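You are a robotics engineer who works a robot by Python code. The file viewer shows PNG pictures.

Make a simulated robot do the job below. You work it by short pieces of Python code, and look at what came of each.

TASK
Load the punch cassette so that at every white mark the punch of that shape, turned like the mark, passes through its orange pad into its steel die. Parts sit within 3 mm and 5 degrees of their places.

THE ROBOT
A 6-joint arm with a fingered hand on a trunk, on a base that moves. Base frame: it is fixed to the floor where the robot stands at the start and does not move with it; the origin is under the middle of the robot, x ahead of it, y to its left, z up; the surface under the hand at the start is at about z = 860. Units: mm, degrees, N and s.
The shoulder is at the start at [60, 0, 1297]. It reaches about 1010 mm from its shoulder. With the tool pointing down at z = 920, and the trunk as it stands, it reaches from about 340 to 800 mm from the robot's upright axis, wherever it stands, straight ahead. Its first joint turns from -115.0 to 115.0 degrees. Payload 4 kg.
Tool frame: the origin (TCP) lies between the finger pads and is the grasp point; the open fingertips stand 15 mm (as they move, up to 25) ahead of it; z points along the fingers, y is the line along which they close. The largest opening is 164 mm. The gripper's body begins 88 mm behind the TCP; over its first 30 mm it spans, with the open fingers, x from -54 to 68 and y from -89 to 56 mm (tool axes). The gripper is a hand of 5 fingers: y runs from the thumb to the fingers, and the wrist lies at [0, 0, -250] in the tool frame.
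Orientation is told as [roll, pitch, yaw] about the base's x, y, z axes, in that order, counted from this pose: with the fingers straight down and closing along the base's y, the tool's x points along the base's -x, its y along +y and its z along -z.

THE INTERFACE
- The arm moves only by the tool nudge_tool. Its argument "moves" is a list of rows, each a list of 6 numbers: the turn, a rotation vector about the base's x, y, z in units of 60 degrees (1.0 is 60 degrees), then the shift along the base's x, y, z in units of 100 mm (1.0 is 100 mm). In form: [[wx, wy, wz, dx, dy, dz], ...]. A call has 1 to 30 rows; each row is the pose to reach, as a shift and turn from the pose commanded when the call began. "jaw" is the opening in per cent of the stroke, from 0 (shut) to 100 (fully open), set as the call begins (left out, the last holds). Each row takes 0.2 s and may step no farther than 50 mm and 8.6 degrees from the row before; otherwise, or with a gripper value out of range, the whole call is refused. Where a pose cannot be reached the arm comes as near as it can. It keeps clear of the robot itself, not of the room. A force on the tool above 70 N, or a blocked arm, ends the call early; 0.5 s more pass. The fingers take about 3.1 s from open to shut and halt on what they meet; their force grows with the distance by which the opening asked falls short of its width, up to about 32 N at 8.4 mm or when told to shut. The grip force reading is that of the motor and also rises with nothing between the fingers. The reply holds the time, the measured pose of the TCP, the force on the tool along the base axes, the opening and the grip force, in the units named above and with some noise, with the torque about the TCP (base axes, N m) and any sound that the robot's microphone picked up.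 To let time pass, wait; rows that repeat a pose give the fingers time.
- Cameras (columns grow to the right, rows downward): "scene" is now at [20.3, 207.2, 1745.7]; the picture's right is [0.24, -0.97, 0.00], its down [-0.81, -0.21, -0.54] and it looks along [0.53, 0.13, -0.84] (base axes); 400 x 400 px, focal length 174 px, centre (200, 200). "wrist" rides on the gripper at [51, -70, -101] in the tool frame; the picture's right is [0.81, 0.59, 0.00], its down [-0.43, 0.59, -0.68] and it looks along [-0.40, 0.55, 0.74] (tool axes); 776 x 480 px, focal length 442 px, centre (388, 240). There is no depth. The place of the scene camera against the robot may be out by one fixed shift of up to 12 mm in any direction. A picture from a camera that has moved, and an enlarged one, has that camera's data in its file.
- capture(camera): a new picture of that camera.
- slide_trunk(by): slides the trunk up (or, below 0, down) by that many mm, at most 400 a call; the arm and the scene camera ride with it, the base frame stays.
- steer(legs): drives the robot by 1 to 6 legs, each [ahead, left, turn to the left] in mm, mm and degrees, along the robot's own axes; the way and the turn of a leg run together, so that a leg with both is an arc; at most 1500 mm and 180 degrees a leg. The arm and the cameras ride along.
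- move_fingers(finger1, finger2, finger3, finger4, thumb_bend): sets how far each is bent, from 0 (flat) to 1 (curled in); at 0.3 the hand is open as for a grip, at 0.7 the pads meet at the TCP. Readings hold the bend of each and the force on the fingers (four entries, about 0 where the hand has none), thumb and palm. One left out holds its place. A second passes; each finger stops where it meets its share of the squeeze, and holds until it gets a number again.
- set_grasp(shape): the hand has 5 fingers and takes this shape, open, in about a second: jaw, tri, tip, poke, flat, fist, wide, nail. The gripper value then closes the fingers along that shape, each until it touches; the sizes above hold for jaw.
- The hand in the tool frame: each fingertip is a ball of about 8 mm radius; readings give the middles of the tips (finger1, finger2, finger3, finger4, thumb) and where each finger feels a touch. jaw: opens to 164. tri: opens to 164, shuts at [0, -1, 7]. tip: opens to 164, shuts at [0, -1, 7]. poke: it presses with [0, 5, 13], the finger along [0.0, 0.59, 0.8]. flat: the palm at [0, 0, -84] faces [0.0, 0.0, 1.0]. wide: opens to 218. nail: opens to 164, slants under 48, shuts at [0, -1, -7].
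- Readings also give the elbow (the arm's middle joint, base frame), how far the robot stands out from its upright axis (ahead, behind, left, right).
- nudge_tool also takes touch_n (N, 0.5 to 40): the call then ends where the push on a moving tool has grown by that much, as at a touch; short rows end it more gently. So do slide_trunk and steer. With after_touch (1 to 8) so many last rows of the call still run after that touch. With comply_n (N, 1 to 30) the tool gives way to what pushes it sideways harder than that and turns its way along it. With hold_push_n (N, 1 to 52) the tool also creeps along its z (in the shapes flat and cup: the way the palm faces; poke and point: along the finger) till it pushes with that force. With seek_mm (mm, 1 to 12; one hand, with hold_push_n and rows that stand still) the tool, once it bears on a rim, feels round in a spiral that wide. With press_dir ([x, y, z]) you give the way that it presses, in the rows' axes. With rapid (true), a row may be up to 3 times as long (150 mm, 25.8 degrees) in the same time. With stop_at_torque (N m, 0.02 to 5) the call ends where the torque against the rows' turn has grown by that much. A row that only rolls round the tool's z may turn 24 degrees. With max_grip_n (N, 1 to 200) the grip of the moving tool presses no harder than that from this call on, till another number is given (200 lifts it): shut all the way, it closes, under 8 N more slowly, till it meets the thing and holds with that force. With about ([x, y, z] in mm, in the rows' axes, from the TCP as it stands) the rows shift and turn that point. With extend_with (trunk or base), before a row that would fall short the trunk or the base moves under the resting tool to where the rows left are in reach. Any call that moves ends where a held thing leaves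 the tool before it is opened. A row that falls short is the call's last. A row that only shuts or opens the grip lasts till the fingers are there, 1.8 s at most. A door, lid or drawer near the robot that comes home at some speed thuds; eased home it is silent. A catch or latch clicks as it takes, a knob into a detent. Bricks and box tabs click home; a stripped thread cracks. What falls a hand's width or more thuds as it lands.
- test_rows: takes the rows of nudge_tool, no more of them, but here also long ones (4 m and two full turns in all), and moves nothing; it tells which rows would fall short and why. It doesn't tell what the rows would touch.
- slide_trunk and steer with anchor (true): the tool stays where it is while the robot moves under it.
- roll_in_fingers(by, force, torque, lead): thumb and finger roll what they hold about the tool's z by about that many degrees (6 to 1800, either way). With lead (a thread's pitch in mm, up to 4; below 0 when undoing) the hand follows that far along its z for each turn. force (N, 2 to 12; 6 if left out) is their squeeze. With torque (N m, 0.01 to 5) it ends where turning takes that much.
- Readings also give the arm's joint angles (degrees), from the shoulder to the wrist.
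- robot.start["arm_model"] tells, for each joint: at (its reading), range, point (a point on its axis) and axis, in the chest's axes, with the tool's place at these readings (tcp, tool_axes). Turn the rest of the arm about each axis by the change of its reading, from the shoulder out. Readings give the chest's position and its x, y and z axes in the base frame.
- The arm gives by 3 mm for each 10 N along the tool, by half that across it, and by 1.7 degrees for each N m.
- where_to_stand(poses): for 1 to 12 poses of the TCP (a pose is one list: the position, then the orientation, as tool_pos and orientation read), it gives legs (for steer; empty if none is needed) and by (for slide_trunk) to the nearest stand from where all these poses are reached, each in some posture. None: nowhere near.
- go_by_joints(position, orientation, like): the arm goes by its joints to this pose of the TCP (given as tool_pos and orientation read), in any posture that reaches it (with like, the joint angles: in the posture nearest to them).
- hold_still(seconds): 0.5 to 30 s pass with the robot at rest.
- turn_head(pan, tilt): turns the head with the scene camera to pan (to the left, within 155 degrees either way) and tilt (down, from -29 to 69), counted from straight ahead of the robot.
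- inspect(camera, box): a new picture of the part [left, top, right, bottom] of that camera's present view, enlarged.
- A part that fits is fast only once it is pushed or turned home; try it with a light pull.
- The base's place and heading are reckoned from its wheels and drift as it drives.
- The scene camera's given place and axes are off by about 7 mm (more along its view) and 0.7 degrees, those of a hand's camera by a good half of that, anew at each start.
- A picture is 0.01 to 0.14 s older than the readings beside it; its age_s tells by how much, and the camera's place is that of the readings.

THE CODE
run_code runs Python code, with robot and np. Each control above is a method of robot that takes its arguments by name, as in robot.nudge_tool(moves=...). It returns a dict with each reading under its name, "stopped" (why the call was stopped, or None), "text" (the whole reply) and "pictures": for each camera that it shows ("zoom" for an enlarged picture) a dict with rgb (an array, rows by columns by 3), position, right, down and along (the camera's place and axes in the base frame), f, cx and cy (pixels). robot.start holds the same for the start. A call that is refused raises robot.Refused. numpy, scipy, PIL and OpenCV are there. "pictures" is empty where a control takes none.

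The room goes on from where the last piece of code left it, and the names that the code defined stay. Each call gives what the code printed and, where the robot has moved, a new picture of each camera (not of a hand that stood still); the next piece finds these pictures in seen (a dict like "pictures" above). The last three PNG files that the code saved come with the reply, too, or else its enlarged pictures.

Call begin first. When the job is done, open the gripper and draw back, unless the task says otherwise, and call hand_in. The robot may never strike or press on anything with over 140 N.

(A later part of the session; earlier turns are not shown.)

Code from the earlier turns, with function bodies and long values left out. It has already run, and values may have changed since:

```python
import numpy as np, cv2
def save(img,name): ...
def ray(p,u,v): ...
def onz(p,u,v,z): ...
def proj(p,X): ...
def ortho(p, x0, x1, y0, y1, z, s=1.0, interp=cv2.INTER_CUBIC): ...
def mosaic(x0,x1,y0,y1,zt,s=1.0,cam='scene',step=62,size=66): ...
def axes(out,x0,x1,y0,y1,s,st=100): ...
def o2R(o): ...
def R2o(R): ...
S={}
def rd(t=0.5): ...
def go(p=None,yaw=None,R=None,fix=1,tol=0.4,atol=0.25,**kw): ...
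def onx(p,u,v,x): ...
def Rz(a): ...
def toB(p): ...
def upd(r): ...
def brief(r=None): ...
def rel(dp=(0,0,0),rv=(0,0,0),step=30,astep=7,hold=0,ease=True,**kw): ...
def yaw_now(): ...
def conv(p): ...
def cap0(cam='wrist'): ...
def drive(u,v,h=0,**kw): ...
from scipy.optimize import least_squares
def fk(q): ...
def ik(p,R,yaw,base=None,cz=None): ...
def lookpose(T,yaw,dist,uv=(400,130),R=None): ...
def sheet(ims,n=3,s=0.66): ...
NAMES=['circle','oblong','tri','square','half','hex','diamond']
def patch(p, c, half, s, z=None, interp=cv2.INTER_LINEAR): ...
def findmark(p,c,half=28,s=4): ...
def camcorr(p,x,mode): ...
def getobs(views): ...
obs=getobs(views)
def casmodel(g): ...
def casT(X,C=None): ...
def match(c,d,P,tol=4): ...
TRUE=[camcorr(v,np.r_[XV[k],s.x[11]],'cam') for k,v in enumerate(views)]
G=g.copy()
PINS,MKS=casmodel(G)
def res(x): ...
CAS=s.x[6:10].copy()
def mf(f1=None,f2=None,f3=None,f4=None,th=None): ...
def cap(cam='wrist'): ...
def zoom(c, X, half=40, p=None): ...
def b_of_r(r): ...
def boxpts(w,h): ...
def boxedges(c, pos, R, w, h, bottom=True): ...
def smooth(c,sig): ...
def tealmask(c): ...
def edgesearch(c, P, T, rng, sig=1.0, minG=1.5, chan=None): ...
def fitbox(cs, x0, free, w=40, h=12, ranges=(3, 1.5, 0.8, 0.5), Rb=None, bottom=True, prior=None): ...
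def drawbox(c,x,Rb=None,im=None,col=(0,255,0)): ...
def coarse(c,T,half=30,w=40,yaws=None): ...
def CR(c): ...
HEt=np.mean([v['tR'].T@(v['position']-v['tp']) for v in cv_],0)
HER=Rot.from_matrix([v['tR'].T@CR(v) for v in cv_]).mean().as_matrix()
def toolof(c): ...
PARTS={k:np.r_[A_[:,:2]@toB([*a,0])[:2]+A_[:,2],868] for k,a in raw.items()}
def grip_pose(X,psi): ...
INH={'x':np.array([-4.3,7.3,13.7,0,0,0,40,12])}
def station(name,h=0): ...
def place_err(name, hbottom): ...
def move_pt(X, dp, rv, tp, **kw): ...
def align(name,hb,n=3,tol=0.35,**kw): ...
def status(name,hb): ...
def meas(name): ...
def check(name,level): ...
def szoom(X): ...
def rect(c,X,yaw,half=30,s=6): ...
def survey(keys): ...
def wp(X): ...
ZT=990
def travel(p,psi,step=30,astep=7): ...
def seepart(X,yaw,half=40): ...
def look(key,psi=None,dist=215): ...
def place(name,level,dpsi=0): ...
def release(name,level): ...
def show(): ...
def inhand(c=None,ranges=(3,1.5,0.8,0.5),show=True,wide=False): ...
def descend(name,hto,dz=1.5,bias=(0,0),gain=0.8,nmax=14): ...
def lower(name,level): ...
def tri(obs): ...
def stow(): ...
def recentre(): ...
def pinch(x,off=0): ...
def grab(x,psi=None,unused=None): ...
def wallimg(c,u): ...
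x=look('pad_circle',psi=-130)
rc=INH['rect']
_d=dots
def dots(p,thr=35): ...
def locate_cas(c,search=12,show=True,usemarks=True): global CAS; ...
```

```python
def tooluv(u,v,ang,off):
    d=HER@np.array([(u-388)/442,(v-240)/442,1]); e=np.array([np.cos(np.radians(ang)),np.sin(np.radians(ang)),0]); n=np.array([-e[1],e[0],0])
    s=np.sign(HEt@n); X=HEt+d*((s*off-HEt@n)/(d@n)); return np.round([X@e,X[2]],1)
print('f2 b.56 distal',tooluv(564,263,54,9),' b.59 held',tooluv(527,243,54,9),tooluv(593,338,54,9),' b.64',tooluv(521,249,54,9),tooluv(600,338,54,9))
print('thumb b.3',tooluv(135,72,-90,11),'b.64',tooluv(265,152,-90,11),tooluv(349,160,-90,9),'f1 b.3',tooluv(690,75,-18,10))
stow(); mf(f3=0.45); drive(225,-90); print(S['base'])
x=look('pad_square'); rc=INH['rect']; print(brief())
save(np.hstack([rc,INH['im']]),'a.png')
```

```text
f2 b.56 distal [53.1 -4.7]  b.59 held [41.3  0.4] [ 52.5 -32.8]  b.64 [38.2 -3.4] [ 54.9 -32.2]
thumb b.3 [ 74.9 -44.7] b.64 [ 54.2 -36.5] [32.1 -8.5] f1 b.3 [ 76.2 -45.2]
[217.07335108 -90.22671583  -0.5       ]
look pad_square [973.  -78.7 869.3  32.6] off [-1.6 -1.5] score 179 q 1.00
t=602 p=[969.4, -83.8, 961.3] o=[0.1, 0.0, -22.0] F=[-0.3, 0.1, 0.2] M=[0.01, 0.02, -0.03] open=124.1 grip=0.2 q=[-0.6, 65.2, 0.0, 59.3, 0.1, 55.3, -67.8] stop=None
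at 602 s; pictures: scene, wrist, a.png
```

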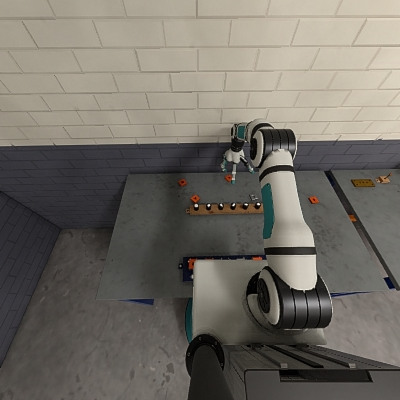

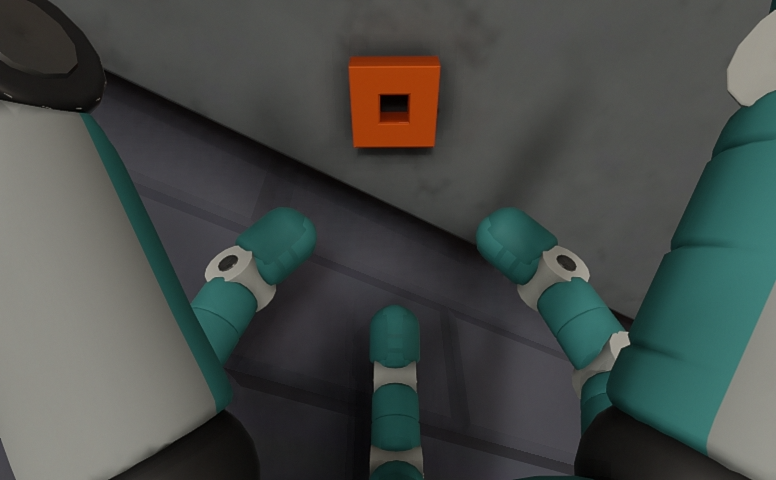

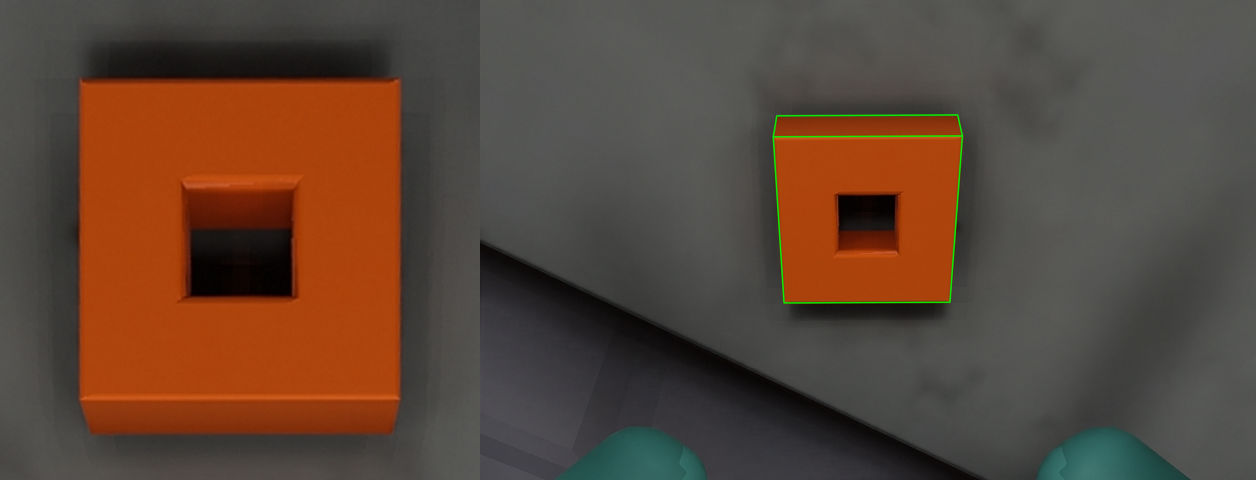

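```python
grab(x); recentre()
travel([790,-80,ZT],0,step=22,astep=5); mf(f3=0); rd(); inhand()
drive(30,-90); rd(); print(S['base']); inhand()
place('square',2); show()
```

```text
pre e1 0.97 e2 8.25 z 7.11 [0.0, 0.2, 0.0, 0.1, 0.1, 0.0] 2
light [0.0, 10.7, 0.0, 9.1, 0.0, 0.0] [1.1 1.  8.8] [0.0, 0.59, 0.45, 0.59, 0.0]
shut [0.0, 14.7, 0.0, 9.3, 0.0, 0.0] [1.5 1.7 8.8] [0.0, 0.59, 0.45, 0.59, 0.0]
in hand e1 2.19 e2 3.03 z 13.23 [-3.4, 1.6, -1.3] q 0.84 ff [0.0, 6.8, 0.0, 6.7, 0.0, 0.1] F [-0.1  0.1  0.1]
[19.2, 19.7, 14.2] [-22.0, -11.7, 12.2] [None, [14.4, 15.6, 13.7], None, [-17.3, -7.9, 11.6], None]
in hand e1 3.21 e2 1.61 z 14.81 [-5.7, -0.2, -1.0] q 0.85 ff [0.0, 6.6, 0.0, 6.6, 0.0, 0.1] F [-0.3 -0.1 -0.2]
[ 32.48010236 -85.76213005   0.        ]
in hand e1 3.22 e2 1.58 z 14.78 [-5.7, -0.2, -1.0] q 0.85 ff [0.0, 6.6, 0.1, 6.6, 0.1, 0.1] F [ 0.2 -0.  -0.2]
cas [442.92 -80.74 873.59   1.6 ] n 12 marks 3 rms 0.33 vote 16.1/4.0 
in hand e1 3.21 e2 1.43 z 14.55 [-5.8, 0.1, -1.0] q 0.86 ff [0.0, 6.6, 0.0, 6.6, 0.1, 0.0] F [ 0.3  0.2 -0.4]
  bottom [0.39, -2.07, 25.68] rv [0.4, 0.2, 0.2] pitch -0.1 z 14.6 F [-0.3, 0.2, -0.5] q 0.84 
  bottom [0.28, -0.41, 21.82] rv [0.6, 0.1, 0.2] pitch -0.1 z 14.5 F [0.3, -0.0, 0.0] q 0.84 
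  bottom [0.2, 0.08, 19.13] rv [0.4, 0.1, 0.1] pitch -0.1 z 14.5 F [0.2, -0.3, -0.0] q 0.84 
  bottom [0.16, -0.45, 18.1] rv [0.5, 0.1, 0.2] pitch -0.1 z 14.4 F [-0.2, 0.7, 0.3] q 0.84 
  bottom [0.13, 0.18, 16.41] rv [0.6, 0.1, 0.2] pitch 0.0 z 14.4 F [-0.0, -0.0, -0.4] q 0.83 
  bottom [-0.41, -0.36, 15.65] rv [0.8, -0.3, 0.3] pitch 0.3 z 14.0 F [0.1, -0.0, -0.1] q 0.84 
  bottom [-0.19, -0.33, 12.93] rv [0.6, 0.4, 0.1] pitch -0.2 z 14.2 F [0.1, 0.4, 0.5] q 0.84 
  bottom [-0.1, -0.27, 12.85] rv [0.5, 0.4, 0.1] pitch -0.3 z 14.1 F [0.2, -0.4, 0.9] q 0.83 
cas [442.17 -80.1  872.3    1.61] n 23 marks 0 rms 0.34 vote 23.7/1.2 
seat square 2 [-0.07 -0.12  1.54] [-0.4 -0.2 -0.1] q 1.00
at 637 s; pictures: scene, wrist, a.png
```

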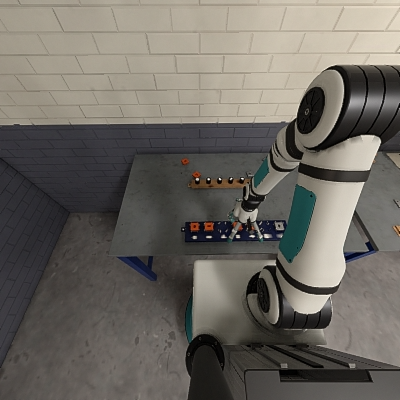

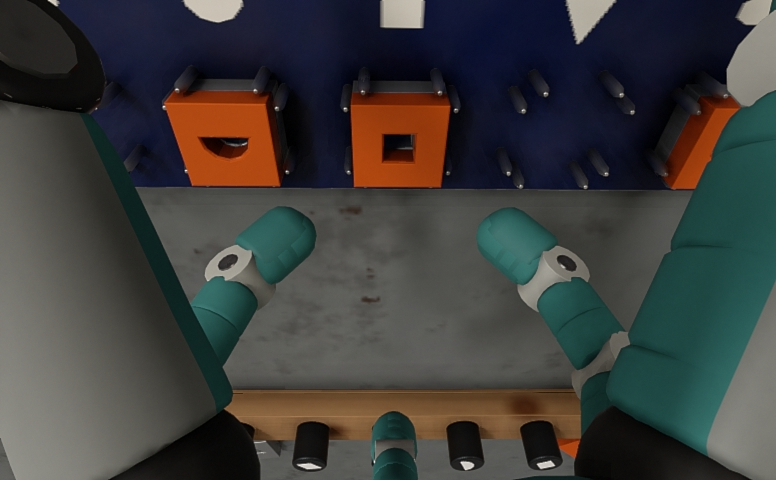

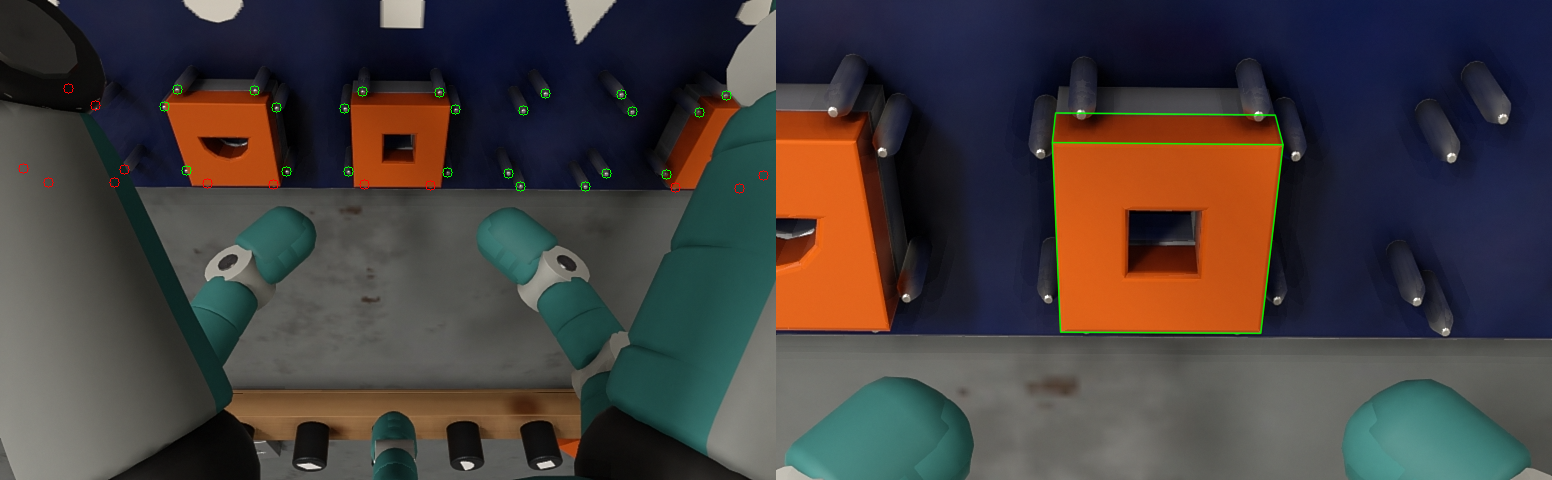

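```python
stow(); mf(f3=0.42); drive(220,-290); print(S['base'])
x=look('die_hex'); rc=INH['rect']; print(brief())
grab(x); recentre()
save(np.hstack([rc,INH['im']]),'a.png')
```

```text
[ 2.14521075e+02 -2.95511825e+02  1.00000000e-01]
look die_hex [ 955.4 -340.1  867.8   35.2] off [ 0.2 -2.3] score 180 q 1.00
t=647 p=[950.0, -342.6, 959.4] o=[0.2, 0.0, -20.0] F=[0.0, 0.1, 0.2] M=[0.01, 0.0, 0.03] open=124.1 grip=0.1 q=[4.5, 61.8, 0.0, 66.2, 0.3, 51.7, -74.2] stop=None
pre e1 0.81 e2 8.30 z 7.80 [0.1, 0.0, 0.0, 0.0, 0.1, 0.1] 3
light [0.1, 11.8, 0.0, 6.0, 0.0, 0.0] [0.2 1.6 8.2] [0.0, 0.59, 0.42, 0.6, 0.0]
shut [0.0, 14.4, 0.0, 7.2, 0.1, 0.0] [ 0.4  1.8 10.1] [0.0, 0.58, 0.42, 0.6, 0.0]
in hand e1 3.30 e2 4.67 z 14.51 [-4.2, -1.2, -1.1] q 0.83 ff [0.0, 5.9, 0.0, 5.9, 0.1, 0.1] F [-0.2 -0.1 -1.3]
[19.8, 22.4, 15.2] [-21.6, -8.9, 12.0] [None, [13.9, 17.5, 14.0], None, [-18.3, -5.9, 12.1], None]
at 659 s; pictures: scene, wrist, a.png
```

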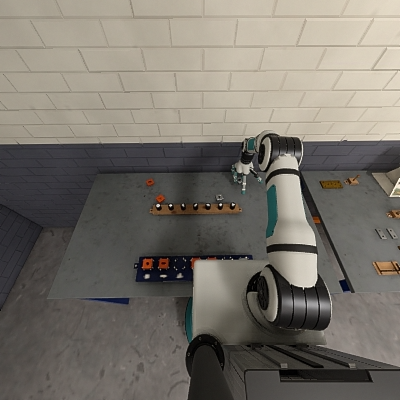

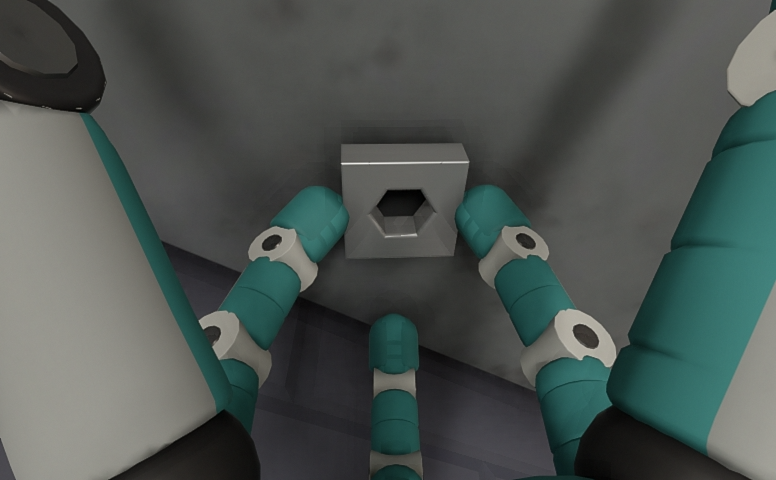

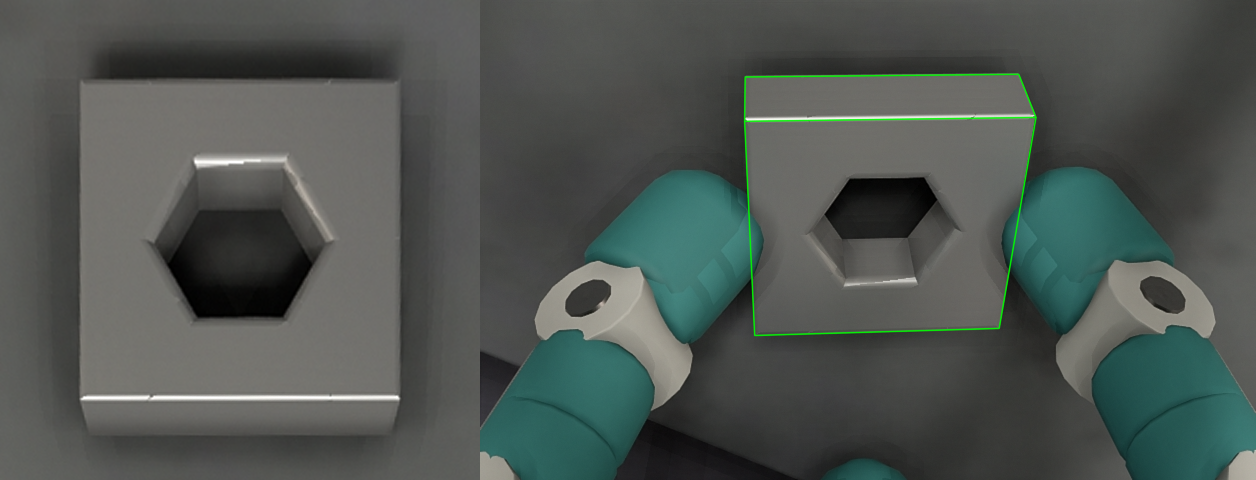

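```python
travel([790,-400,ZT],0,step=20,astep=5); rd(); inhand()
drive(35,-290); rd(); print(S['base']); inhand()
place('hex',1); show()
```

```text
in hand e1 3.24 e2 4.99 z 15.43 [-4.0, -3.1, -0.8] q 0.82 ff [0.0, 6.0, 0.0, 5.9, 0.1, 0.0] F [-0.1  0.1 -1.3]
[  34.65973459 -289.85600356    0.4       ]
in hand e1 3.25 e2 5.22 z 15.66 [-4.0, -3.3, -0.6] q 0.80 ff [0.0, 5.9, 0.0, 5.9, 0.0, 0.0] F [ 0.1  0.4 -1.3]
cas [438.15 -75.97 872.81   1.94] n 14 marks 2 rms 0.38 vote 15.9/3.5 
in hand e1 3.36 e2 4.52 z 14.81 [-4.3, -2.6, -0.9] q 0.83 ff [0.1, 6.0, 0.0, 5.9, 0.0, 0.1] F [-0.1  0.1 -1.5]
  bottom [0.54, -0.06, 24.05] rv [-0.3, 0.1, 0.3] pitch -2.8 z 14.8 F [0.2, -0.2, -0.8] q 0.84 
  bottom [0.44, -0.32, 21.96] rv [-0.3, 0.2, 0.3] pitch -2.8 z 14.8 F [0.4, -0.4, -1.1] q 0.84 
  bottom [0.4, 0.68, 20.82] rv [-0.3, 0.1, 0.2] pitch -2.8 z 14.8 F [0.2, 0.0, -0.8] q 0.84 
  bottom [0.36, 0.67, 20.85] rv [-0.3, 0.1, 0.2] pitch -2.8 z 14.8 F [-0.0, 0.5, -1.1] q 0.84 
  bottom [-0.71, -0.38, 20.76] rv [-0.3, 0.1, 0.2] pitch -2.8 z 14.8 F [-0.0, -0.2, -1.4] q 0.84 
  bottom [0.33, -0.41, 20.48] rv [-0.3, 0.2, 0.2] pitch -2.8 z 14.8 F [-0.0, -0.2, -1.3] q 0.84 
  bottom [-0.75, 0.08, 19.05] rv [-0.3, 0.1, 0.2] pitch -2.8 z 14.8 F [-0.3, 0.1, -1.3] q 0.84 
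  bottom [0.36, -0.15, 18.71] rv [-0.3, 0.2, 0.2] pitch -2.8 z 14.8 F [0.4, 0.2, -1.1] q 0.84 
  bottom [0.05, 0.66, 16.88] rv [-0.3, 0.2, 0.2] pitch -2.9 z 14.8 F [-0.1, -0.2, -0.9] q 0.84 
  bottom [0.2, -0.32, 15.94] rv [-0.3, -0.6, 0.1] pitch -2.1 z 14.7 F [-0.1, 0.4, -1.2] q 0.84 
  bottom [-0.54, -0.22, 13.52] rv [-0.3, 0.5, 0.1] pitch -3.1 z 14.8 F [0.2, 0.5, -1.1] q 0.84 
  bottom [-0.54, -0.22, 13.51] rv [-0.3, 0.5, 0.1] pitch -3.1 z 14.9 F [0.2, 0.5, -1.1] q 0.84 
  bottom [-0.6, 0.36, 9.53] rv [-0.2, 0.3, -0.0] pitch -2.9 z 14.9 F [-0.3, -0.2, -1.0] q 0.84 
  bottom [0.07, 0.43, 6.36] rv [-0.2, 0.0, 0.1] pitch -2.6 z 14.8 F [-0.1, 0.2, -1.0] q 0.83 
  bottom [0.12, -0.34, 2.83] rv [0.2, -0.2, 0.2] pitch -2.4 z 14.9 F [-0.4, 1.4, -1.2] q 0.84 
  bottom [-0.18, -0.42, 1.85] rv [0.4, -0.3, 0.2] pitch -2.3 z 14.9 F [0.2, 1.6, -1.1] q 0.82 
  bottom [0.25, -0.35, 1.09] rv [0.4, 0.5, 0.2] pitch -3.0 z 14.9 F [0.0, 0.2, -1.3] q 0.78 
cas [437.94 -76.42 871.68   1.78] n 22 marks 0 rms 0.32 vote 23.1/3.1 
seat hex 1 [ 0.15 -0.22  1.03] [-0.4 -0.1 -0.2] q 0.97
at 689 s; pictures: scene, wrist, a.png
```

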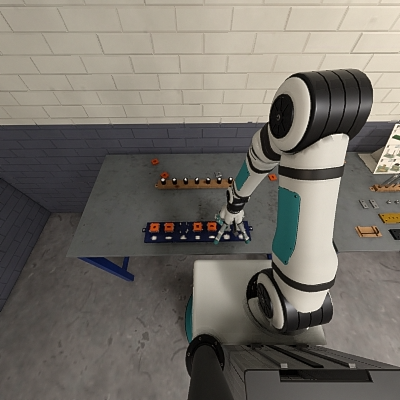

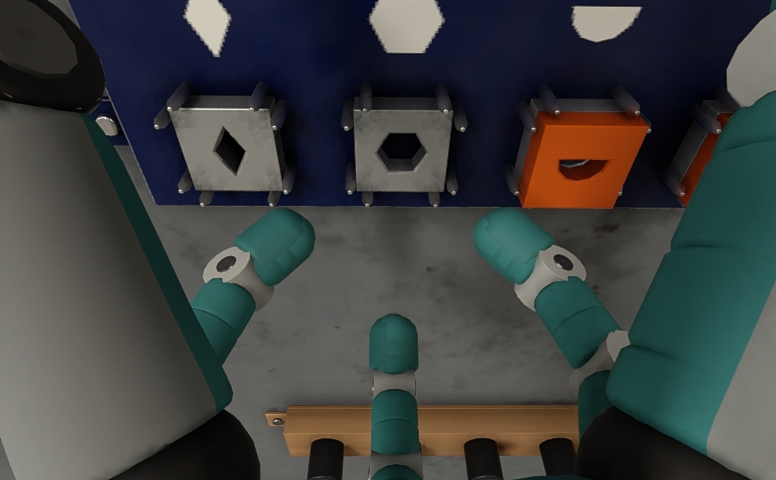

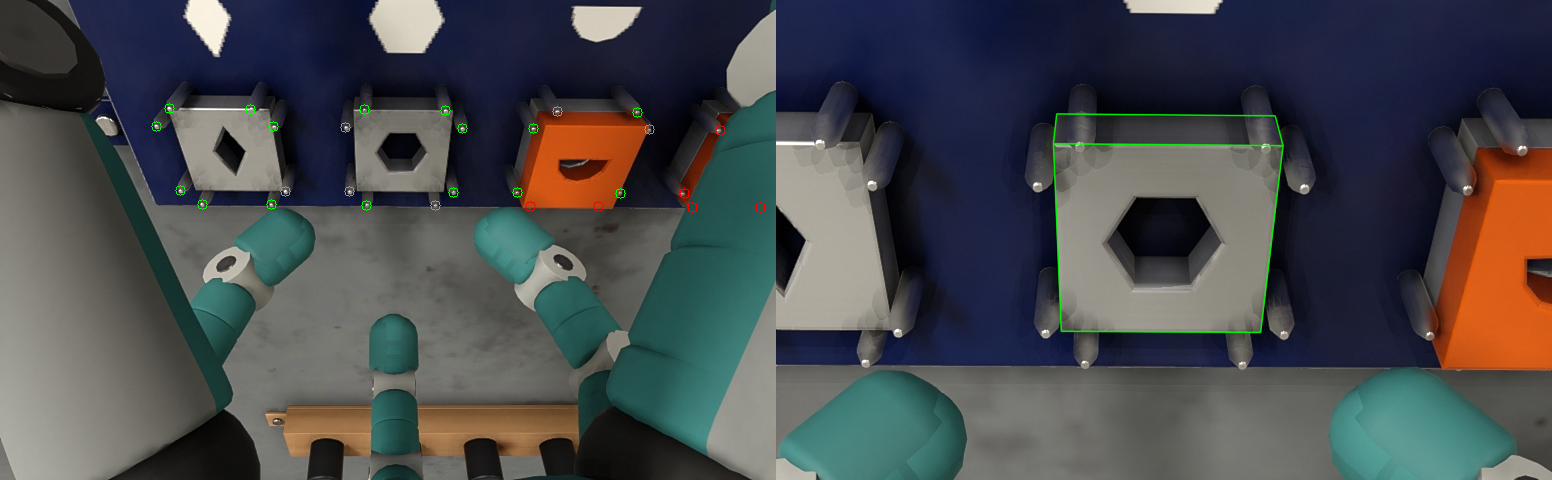

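```python
def place(name,level,dpsi=0):
    INH['dpsi']=dpsi; psi=CAS[3]+dpsi
    p,R=grip_pose(station(name,64)+Rz(psi)@[-12,0,0],psi)
    travel(p,psi,step=22,astep=5); go(p,yaw=psi-54,fix=0,step=15,hold=2)
    c=cap(); ok=locate_cas(c,18); inhand(c)
    if not ok or INH['q']<0.5: show(); raise RuntimeError('lost')
    dp,rv=place_err(name,25.5); move_pt(INH['w'][:3],dp,rv,toolof(c)[0],step=8,astep=3,hold=2)
    return lower(name,level)
stow(); mf(f3=0); drive(130,-310); print(S['base'])
x=look('pad_diamond',psi=10); rc=INH['rect']; print(brief())
save(np.hstack([rc,INH['im']]),'a.png')
```

```text
[ 1.29131404e+02 -3.12354751e+02  1.00000000e-01]
look pad_diamond [ 800.  -553.3  869.2   12.3] off [-0.3 -3. ] score 180 q 1.00
t=700 p=[792.0, -551.2, 960.4] o=[0.3, 0.2, -44.1] F=[0.3, 0.4, -0.5] M=[0.0, 0.0, 0.04] open=124.1 grip=0.1 q=[22.1, 57.6, 0.0, 74.4, 0.5, 48.0, -68.3] stop=None
at 700 s; pictures: scene, wrist, a.png
```

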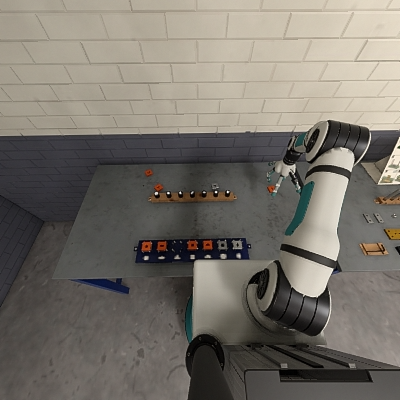

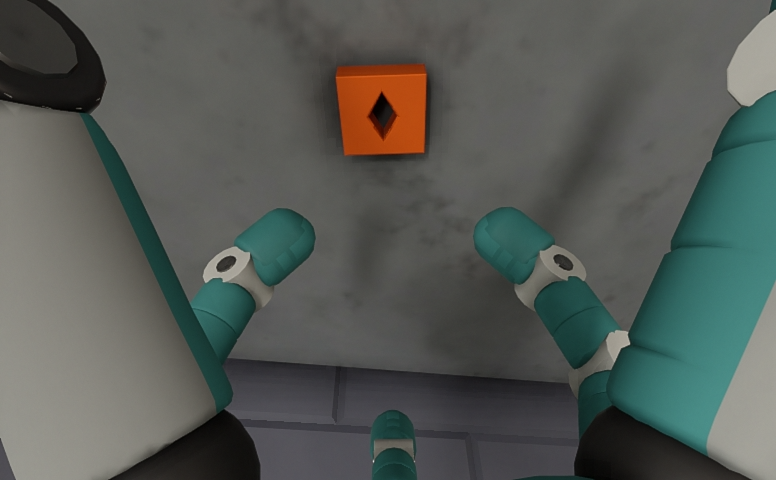

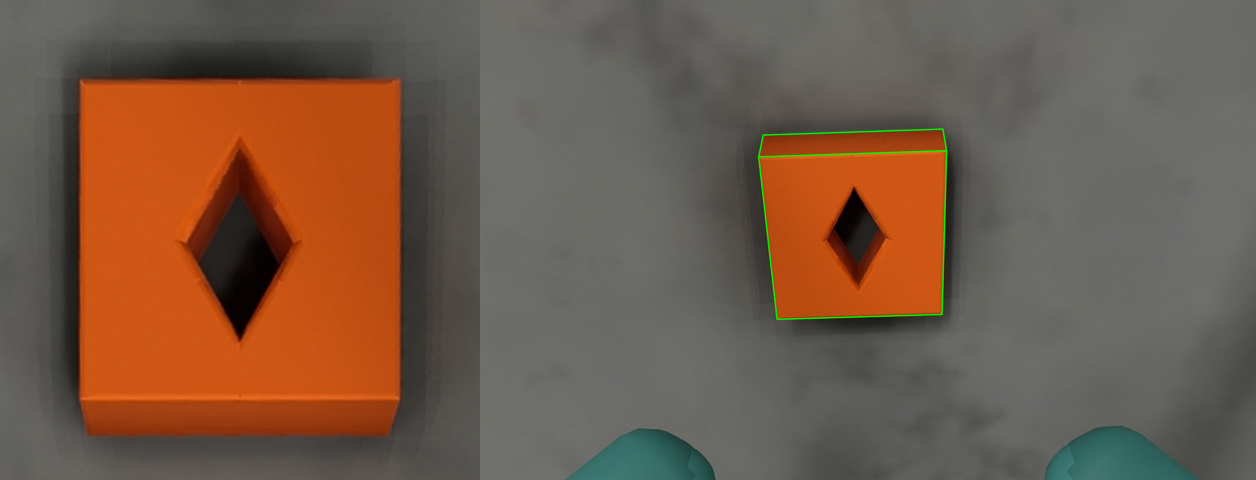

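```python
grab(x); recentre()
travel([700,-430,ZT],0,step=22,astep=5); rd(); inhand()
drive(35,-260); rd(); print(S['base']); inhand()
place('diamond',2); show()
```

```text
pre e1 0.32 e2 8.93 z 7.02 [0.0, 0.0, 0.0, 0.1, 0.0, 0.0] 2
light [0.0, 8.0, 0.0, 10.5, 0.0, 0.1] [1.1 0.7 9. ] [0.0, 0.6, 0.05, 0.59, 0.0]
shut [0.0, 11.7, 0.0, 12.2, 0.1, 0.1] [2.3 0.7 9.7] [0.0, 0.6, 0.05, 0.59, 0.0]
in hand e1 0.46 e2 5.00 z 13.93 [1.7, -0.8, 1.3] q 0.84 ff [0.0, 6.3, 0.0, 6.2, 0.0, 0.1] F [ 0.1  0.1 -0.2]
[16.8, 19.7, 11.9] [-25.0, -10.6, 13.3] [None, [13.3, 15.8, 12.0], None, [-20.3, -7.0, 12.3], None]
in hand e1 0.45 e2 5.19 z 14.36 [2.0, -1.1, 1.3] q 0.85 ff [0.0, 6.3, 0.1, 6.4, 0.0, 0.0] F [ 0.2 -0.2  0.2]
[ 3.28822900e+01 -2.58669297e+02 -1.00000000e-01]
in hand e1 0.46 e2 5.14 z 14.31 [2.0, -1.1, 1.3] q 0.85 ff [0.0, 6.3, 0.0, 6.3, 0.1, 0.0] F [ 0.   0.2 -0.4]
cas [437.5  -74.64 873.73   1.79] n 7 marks 2 rms 0.35 vote 9.1/2.4 
in hand e1 0.44 e2 4.92 z 14.00 [2.1, -0.8, 1.3] q 0.85 ff [0.1, 6.2, 0.0, 6.3, 0.0, 0.0] F [-0.2  0.  -0.4]
  bottom [0.52, 1.17, 25.63] rv [-0.0, 0.1, 0.3] pitch -1.0 z 14.1 F [-0.2, 0.1, -0.2] q 0.85 
  bottom [-0.37, -1.33, 21.71] rv [0.0, 0.2, 0.3] pitch -1.0 z 14.2 F [-0.1, 0.1, -0.4] q 0.85 
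  bottom [0.26, 0.11, 19.6] rv [0.1, 0.1, 0.3] pitch -1.0 z 14.1 F [0.6, 0.1, -0.4] q 0.85 
  bottom [0.22, 0.85, 18.81] rv [0.1, 0.0, 0.2] pitch -1.0 z 14.1 F [-0.0, -0.0, -0.2] q 0.85 
  bottom [-0.9, -0.63, 19.06] rv [0.0, 0.1, 0.3] pitch -1.0 z 14.1 F [-0.2, 0.1, -0.4] q 0.85 
  bottom [0.15, 0.1, 19.22] rv [-0.1, 0.1, 0.2] pitch -1.0 z 14.1 F [-0.0, -0.1, -0.3] q 0.85 
  bottom [-0.08, 0.01, 17.36] rv [0.1, 0.1, 0.2] pitch -1.0 z 14.1 F [-0.1, -0.4, -0.5] q 0.85 
  bottom [-0.37, -0.16, 14.82] rv [0.0, 0.1, 0.0] pitch -1.0 z 13.8 F [-0.4, 0.1, -0.3] q 0.85 
  bottom [-0.39, 0.43, 13.02] rv [0.2, -0.0, 0.1] pitch -0.8 z 13.9 F [-0.4, 0.3, -0.4] q 0.84 
  bottom [-0.29, -0.09, 12.66] rv [0.6, 0.5, 0.2] pitch -1.3 z 13.8 F [-0.2, -0.3, 0.2] q 0.84 
cas [435.82 -74.78 872.     1.88] n 17 marks 0 rms 0.31 vote 16.4/1.2 
seat diamond 2 [-0.22 -0.07  1.76] [-0.3 -0.3 -0.1] q 1.00
at 736 s; pictures: scene, wrist, a.png
```

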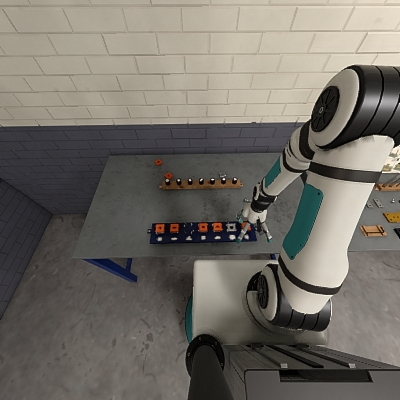

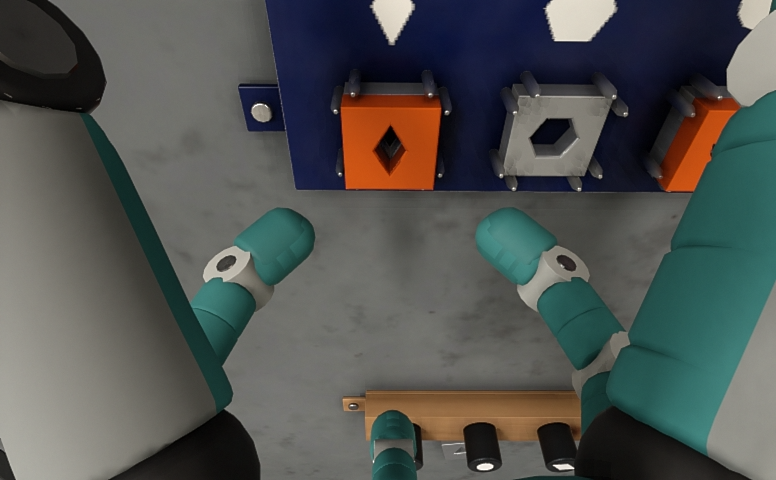

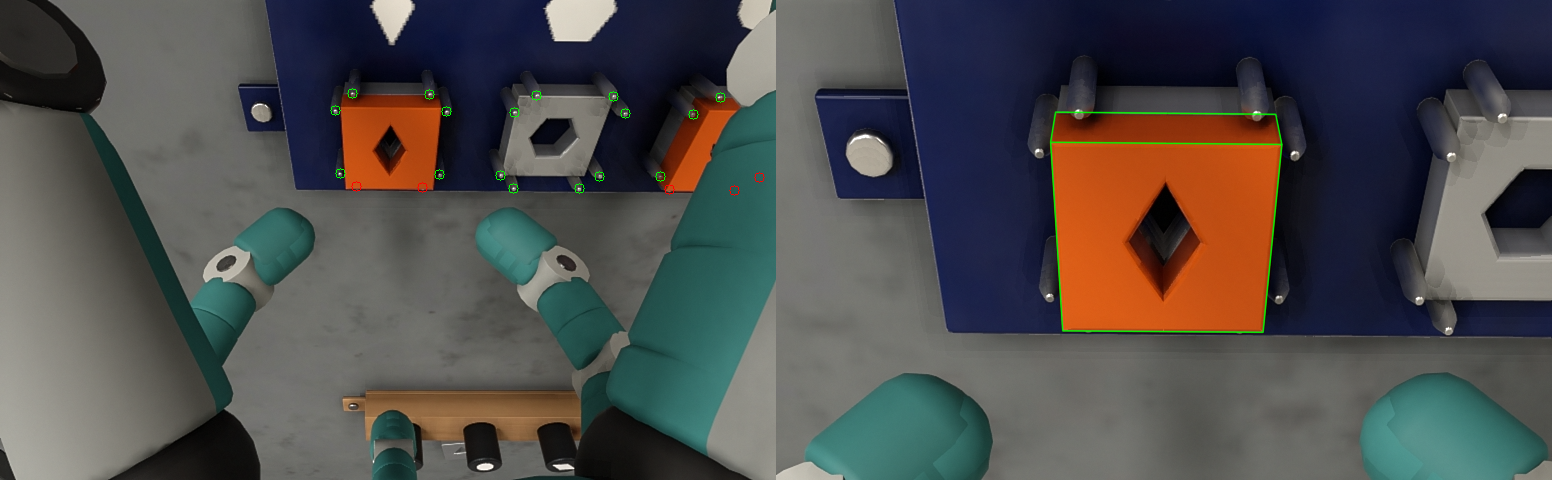

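```python
stow(); mf(f3=0.42); drive(195,115); print(S['base'])
PARTS['pad_hex']=np.array([941,215,868.])
x=look('pad_hex'); rc=INH['rect']; print(brief())
grab(x); recentre()
save(np.hstack([rc,INH['im']]),'a.png')
```

```text
[ 1.88244116e+02  9.81217251e+01 -1.00000000e-01]
look pad_hex [931.3 222.5 869.7  30.4] off [ 0.7 -5.3] score 180 q 1.00
t=747 p=[922.3, 219.8, 959.5] o=[0.1, -0.3, -23.8] F=[-0.3, 0.2, -0.3] M=[0.02, 0.03, 0.03] open=124.1 grip=0.1 q=[-9.8, 63.2, 0.0, 63.3, -0.1, 53.0, -56.1] stop=None
pre e1 0.70 e2 8.91 z 7.61 [0.0, 0.0, 0.0, 0.0, 0.0, 0.1] 2
light [0.0, 11.9, 0.0, 5.7, 0.0, 0.0] [0.5 1.5 7.9] [0.0, 0.59, 0.42, 0.59, 0.0]
shut [0.0, 7.6, 0.0, 7.7, 0.1, 0.0] [ 0.5 -0.2  1.3] [0.0, 0.59, 0.42, 0.59, 0.0]
in hand e1 0.60 e2 4.67 z 12.88 [-0.6, -0.4, -0.4] q 0.84 ff [0.1, 7.4, 0.0, 7.3, 0.0, 0.0] F [-0.1 -0.1 -0.5]
[17.1, 18.4, 12.4] [-24.3, -10.9, 11.9] [None, [12.7, 15.9, 11.6], None, [-20.1, -8.7, 11.9], None]
at 759 s; pictures: scene, wrist, a.png
```

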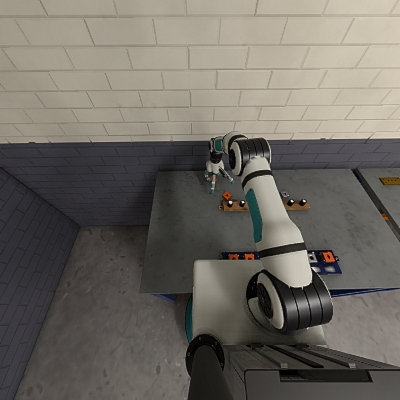

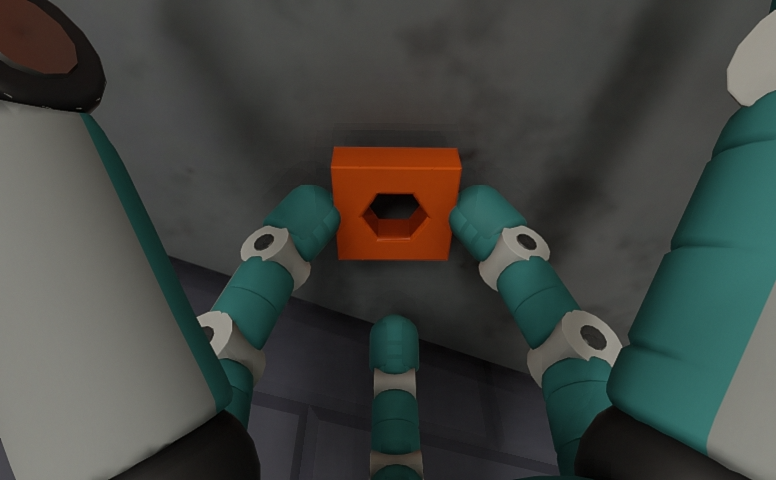

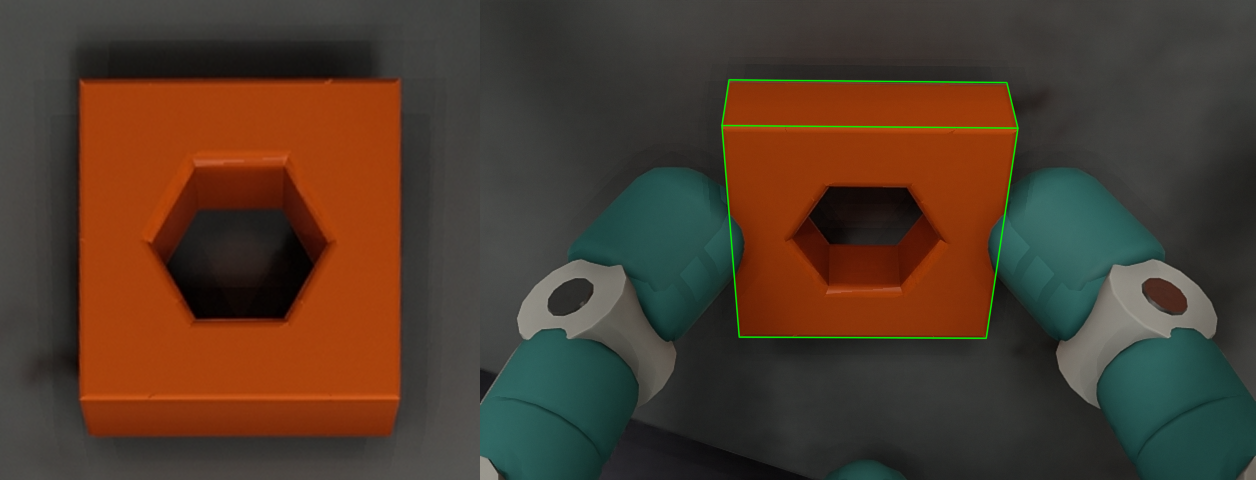

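```python
travel([760,100,ZT],0,step=22,astep=5); rd(); inhand()
drive(30,-130); rd(); print(S['base']); inhand()
place('hex',2); show()
```

```text
in hand e1 0.60 e2 4.82 z 13.12 [-0.5, -0.4, -0.4] q 0.85 ff [0.0, 7.4, 0.0, 7.4, 0.1, 0.0] F [-0.  -0.2 -0.1]
[  33.82977685 -122.20878118    0.9       ]
in hand e1 0.58 e2 4.84 z 13.18 [-0.3, -0.4, -0.4] q 0.84 ff [0.0, 7.3, 0.0, 7.4, 0.0, 0.1] F [-0.2 -0.1 -0.4]
cas [435.6  -74.29 872.83   2.23] n 14 marks 3 rms 0.45 vote 17.1/3.8 
in hand e1 0.58 e2 4.77 z 13.03 [-0.5, -0.3, -0.4] q 0.85 ff [0.0, 7.4, 0.1, 7.5, 0.0, 0.1] F [-0.4 -0.1 -0.1]
  bottom [-0.2, -0.34, 25.73] rv [0.2, 0.4, 0.3] pitch -0.4 z 13.1 F [-0.2, -0.3, -0.7] q 0.84 
  bottom [-0.22, 0.01, 21.89] rv [0.1, 0.3, 0.3] pitch -0.4 z 13.0 F [0.4, -0.4, -0.6] q 0.84 
  bottom [0.33, -0.54, 19.94] rv [0.3, 0.4, 0.3] pitch -0.4 z 13.0 F [-0.2, 0.2, -0.3] q 0.84 
  bottom [0.19, -0.19, 18.28] rv [0.2, 0.4, 0.3] pitch -0.4 z 13.0 F [-0.2, -0.1, -0.6] q 0.84 
  bottom [0.03, 0.73, 16.77] rv [-0.0, 0.3, 0.2] pitch -0.3 z 12.9 F [-0.1, -0.6, 0.5] q 0.84 
  bottom [0.04, 0.11, 15.81] rv [0.0, 0.4, 0.4] pitch -0.3 z 12.9 F [-0.1, -0.5, -0.1] q 0.83 
  bottom [-0.24, 0.42, 15.2] rv [0.0, 0.1, 0.3] pitch -0.2 z 12.7 F [0.3, -0.1, 0.4] q 0.84 
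  bottom [0.26, -0.2, 13.47] rv [0.1, 0.2, 0.2] pitch -0.2 z 12.7 F [-0.5, -0.5, 0.5] q 0.84 
  bottom [0.14, 0.16, 12.92] rv [0.5, 0.6, 0.2] pitch -0.6 z 12.7 F [-0.4, -0.5, 0.8] q 0.84 
cas [435.23 -75.88 871.5    2.17] n 21 marks 0 rms 0.35 vote 19.1/0.0 
seat hex 2 [-0.2   0.55  1.51] [-0.5 -0.  -0.1] q 1.00
at 785 s; pictures: scene, wrist, a.png
```

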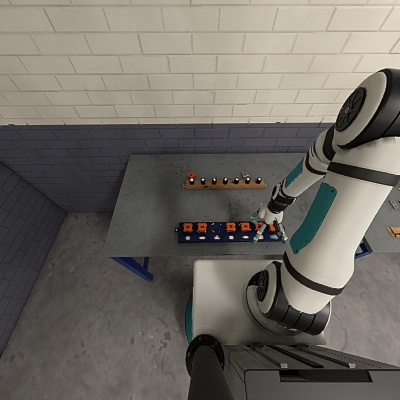

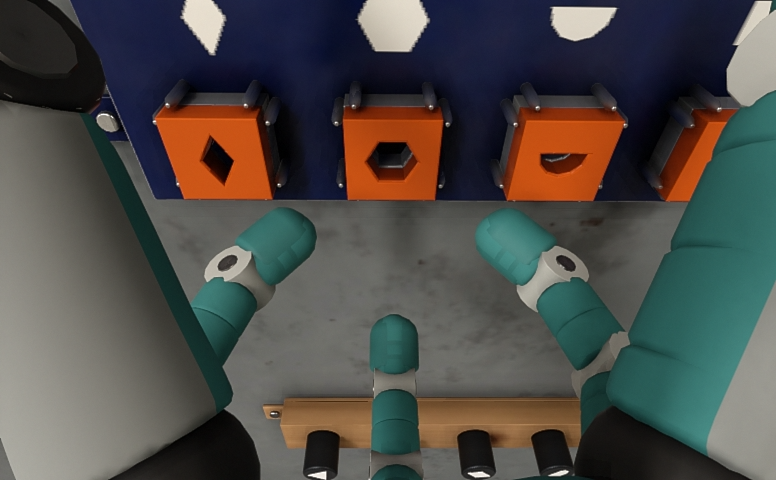

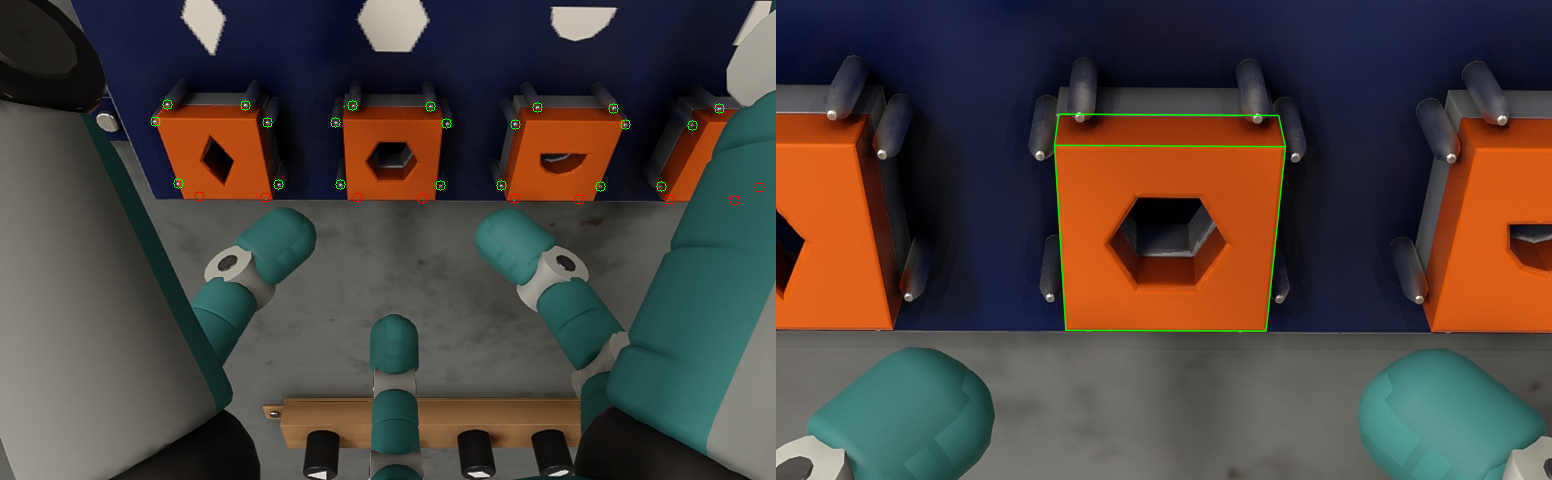

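```python
NSYM={'circle':0,'oblong':2,'tri':3,'square':4,'half':1,'hex':6,'diamond':2}
def whiteblob(c,X,R=None,half=17,s=10):
    R=np.eye(3) if R is None else R
    n=int(2*half*s); g_=(np.arange(n)-(n-1)/2)/s; A,B=np.meshgrid(-g_,-g_,indexing='ij')
    uv=proj(c,np.stack([A,B,0*A],-1)@R.T+X).astype(np.float32)
    im=cv2.remap(np.ascontiguousarray(c['rgb']),uv[...,0]-0.5,uv[...,1]-0.5,cv2.INTER_LINEAR)
    g=im.min(2).astype(float); hi=np.percentile(g,97); m=(g>0.75*hi).astype(np.uint8)
    k,lab,st,ce=cv2.connectedComponentsWithStats(m)
    sc=[st[i,4]*np.exp(-np.sum((ce[i]-n/2)**2)/(2*(10*s)**2)) for i in range(1,k)]; i=1+int(np.argmax(sc)); mi=(lab==i).astype(np.uint8)
    d1=cv2.dilate(mi,np.ones((11,11),np.uint8))>0; d2=cv2.dilate(mi,np.ones((21,21),np.uint8))>0
    lo=np.median(g[d2&~d1]); hi=np.median(g[mi>0]); w=np.clip(((g-lo)/(hi-lo)-0.5)*4+0.5,0,1)*d1
    cx,cy=(w*A).sum()/w.sum(),(w*B).sum()/w.sum(); Zc=(A-cx)+1j*(B-cy)
    mom={k:(w*Zc**k).sum()/(w*np.abs(Zc)**k).sum() for k in (2,3,4,6)}
    cs,_=cv2.findContours((w>0.5).astype(np.uint8),cv2.RETR_EXTERNAL,cv2.CHAIN_APPROX_NONE); cc=max(cs,key=len)
    pl=cv2.approxPolyDP(cc,2.0,True)[:,0]
    return dict(c=X+R@[cx,cy,0],area=w.sum()/s/s,mom=mom,poly=np.stack([-g_[pl[:,1]]-cx,-g_[pl[:,0]]-cy],1),im=im)
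MOM={}
for i,n in enumerate(NAMES):
    o=[]
    for k,j,uv in obs:
        if j==i:
            b=whiteblob(TRUE[k],casT(MKS[i],np.array([443.3,-82.6,872,1.4])),Rz(1.4),half=20); o.append(b)
    MOM[n]={k:np.mean([b['mom'][k] for b in o]) for k in (2,3,4,6)}
    print(n,{k:(round(abs(v),2),round(np.degrees(np.angle(v)),1)) for k,v in MOM[n].items()})
def signyaw(name,b):
    n=NSYM[name]
    if n==0: return 0.0
    ph=lambda k: np.degrees(np.angle(b['mom'][k]*np.sign(MOM[name][k].real)))/k
    if n>1: return ph(n)
    a=ph(2); return min((a,a+180,a-180),key=lambda t:abs((3*(t-ph(3))+180)%360-180)+1e-6*abs(t))
PUN={n:np.array([748.2-1.38*i,-282.5+68.3*i,914.5]) for i,n in enumerate(['tri','circle','diamond','oblong','half','square','hex'])}
SIGN={}
def lookp(name,psi=0,dist=190):
    X=wp(PUN[name]); p,R=lookpose(X,psi-54,dist,(392,110)); travel(p,psi); rd(); c=cap(); z=zoom(c,X,32)
    b=whiteblob(z,X,half=24); b=whiteblob(z,b['c']); a=signyaw(name,b)
    b2=whiteblob(z,b['c'],Rz(a)); SIGN[name]=b2; INH['rect']=b2['im']; INH['z']=z
    print('punch',name,b['c'].round(1),'off',(b['c']-X).round(1),'yaw %.1f area %.1f'%(a,b['area']),b2['poly'].round(1).tolist())
    return b['c'],a
mf(f3=0); mf(f2=0.59,f4=0.59)
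X,a=lookp('circle'); print(brief())
save(np.hstack([cv2.resize(INH['rect'],(480,480)),INH['z']['rgb']]),'a.png')
```

```text
circle {2: (np.float64(0.05), np.float64(179.5)), 3: (np.float64(0.0), np.float64(-65.1)), 4: (np.float64(0.01), np.float64(-20.5)), 6: (np.float64(0.02), np.float64(160.5))}
oblong {2: (np.float64(0.7), np.float64(-180.0)), 3: (np.float64(0.0), np.float64(95.0)), 4: (np.float64(0.5), np.float64(0.1)), 6: (np.float64(0.34), np.float64(-179.8))}
tri {2: (np.float64(0.01), np.float64(-178.5)), 3: (np.float64(0.64), np.float64(0.0)), 4: (np.float64(0.01), np.float64(-159.1)), 6: (np.float64(0.66), np.float64(-0.2))}
square {2: (np.float64(0.03), np.float64(-178.8)), 3: (np.float64(0.0), np.float64(2.2)), 4: (np.float64(0.42), np.float64(-179.8)), 6: (np.float64(0.06), np.float64(0.2))}
half {2: (np.float64(0.57), np.float64(-179.6)), 3: (np.float64(0.3), np.float64(-0.7)), 4: (np.float64(0.29), np.float64(1.8)), 6: (np.float64(0.06), np.float64(-14.8))}
hex {2: (np.float64(0.02), np.float64(156.3)), 3: (np.float64(0.0), np.float64(22.7)), 4: (np.float64(0.01), np.float64(-150.0)), 6: (np.float64(0.23), np.float64(179.1))}
diamond {2: (np.float64(0.51), np.float64(0.3)), 3: (np.float64(0.01), np.float64(-37.7)), 4: (np.float64(0.62), np.float64(0.7)), 6: (np.float64(0.62), np.float64(1.1))}
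punch circle [ 742.  -202.8  914.5] off [1.3 0.  0. ] yaw 0.0 area 155.8 [[7.0, 0.5], [6.5, 2.8], [4.8, 5.1], [2.5, 6.6], [-0.4, 7.0], [-2.8, 6.5], [-5.3, 4.8], [-6.7, 2.4], [-7.1, -0.6], [-6.5, -3.1], [-4.8, -5.3], [-2.7, -6.6], [0.4, -7.1], [3.0, -6.5], [5.3, -4.7], [6.7, -2.4]]
t=792 p=[744.9, -203.6, 990.6] o=[-0.1, 0.1, -53.6] F=[-0.2, -0.1, -0.4] M=[-0.02, 0.01, -0.01] open=124.1 grip=0.1 q=[8.3, 56.0, 0.0, 72.2, 0.1, 51.8, -43.8] stop=None
at 792 s; pictures: scene, wrist, a.png
```

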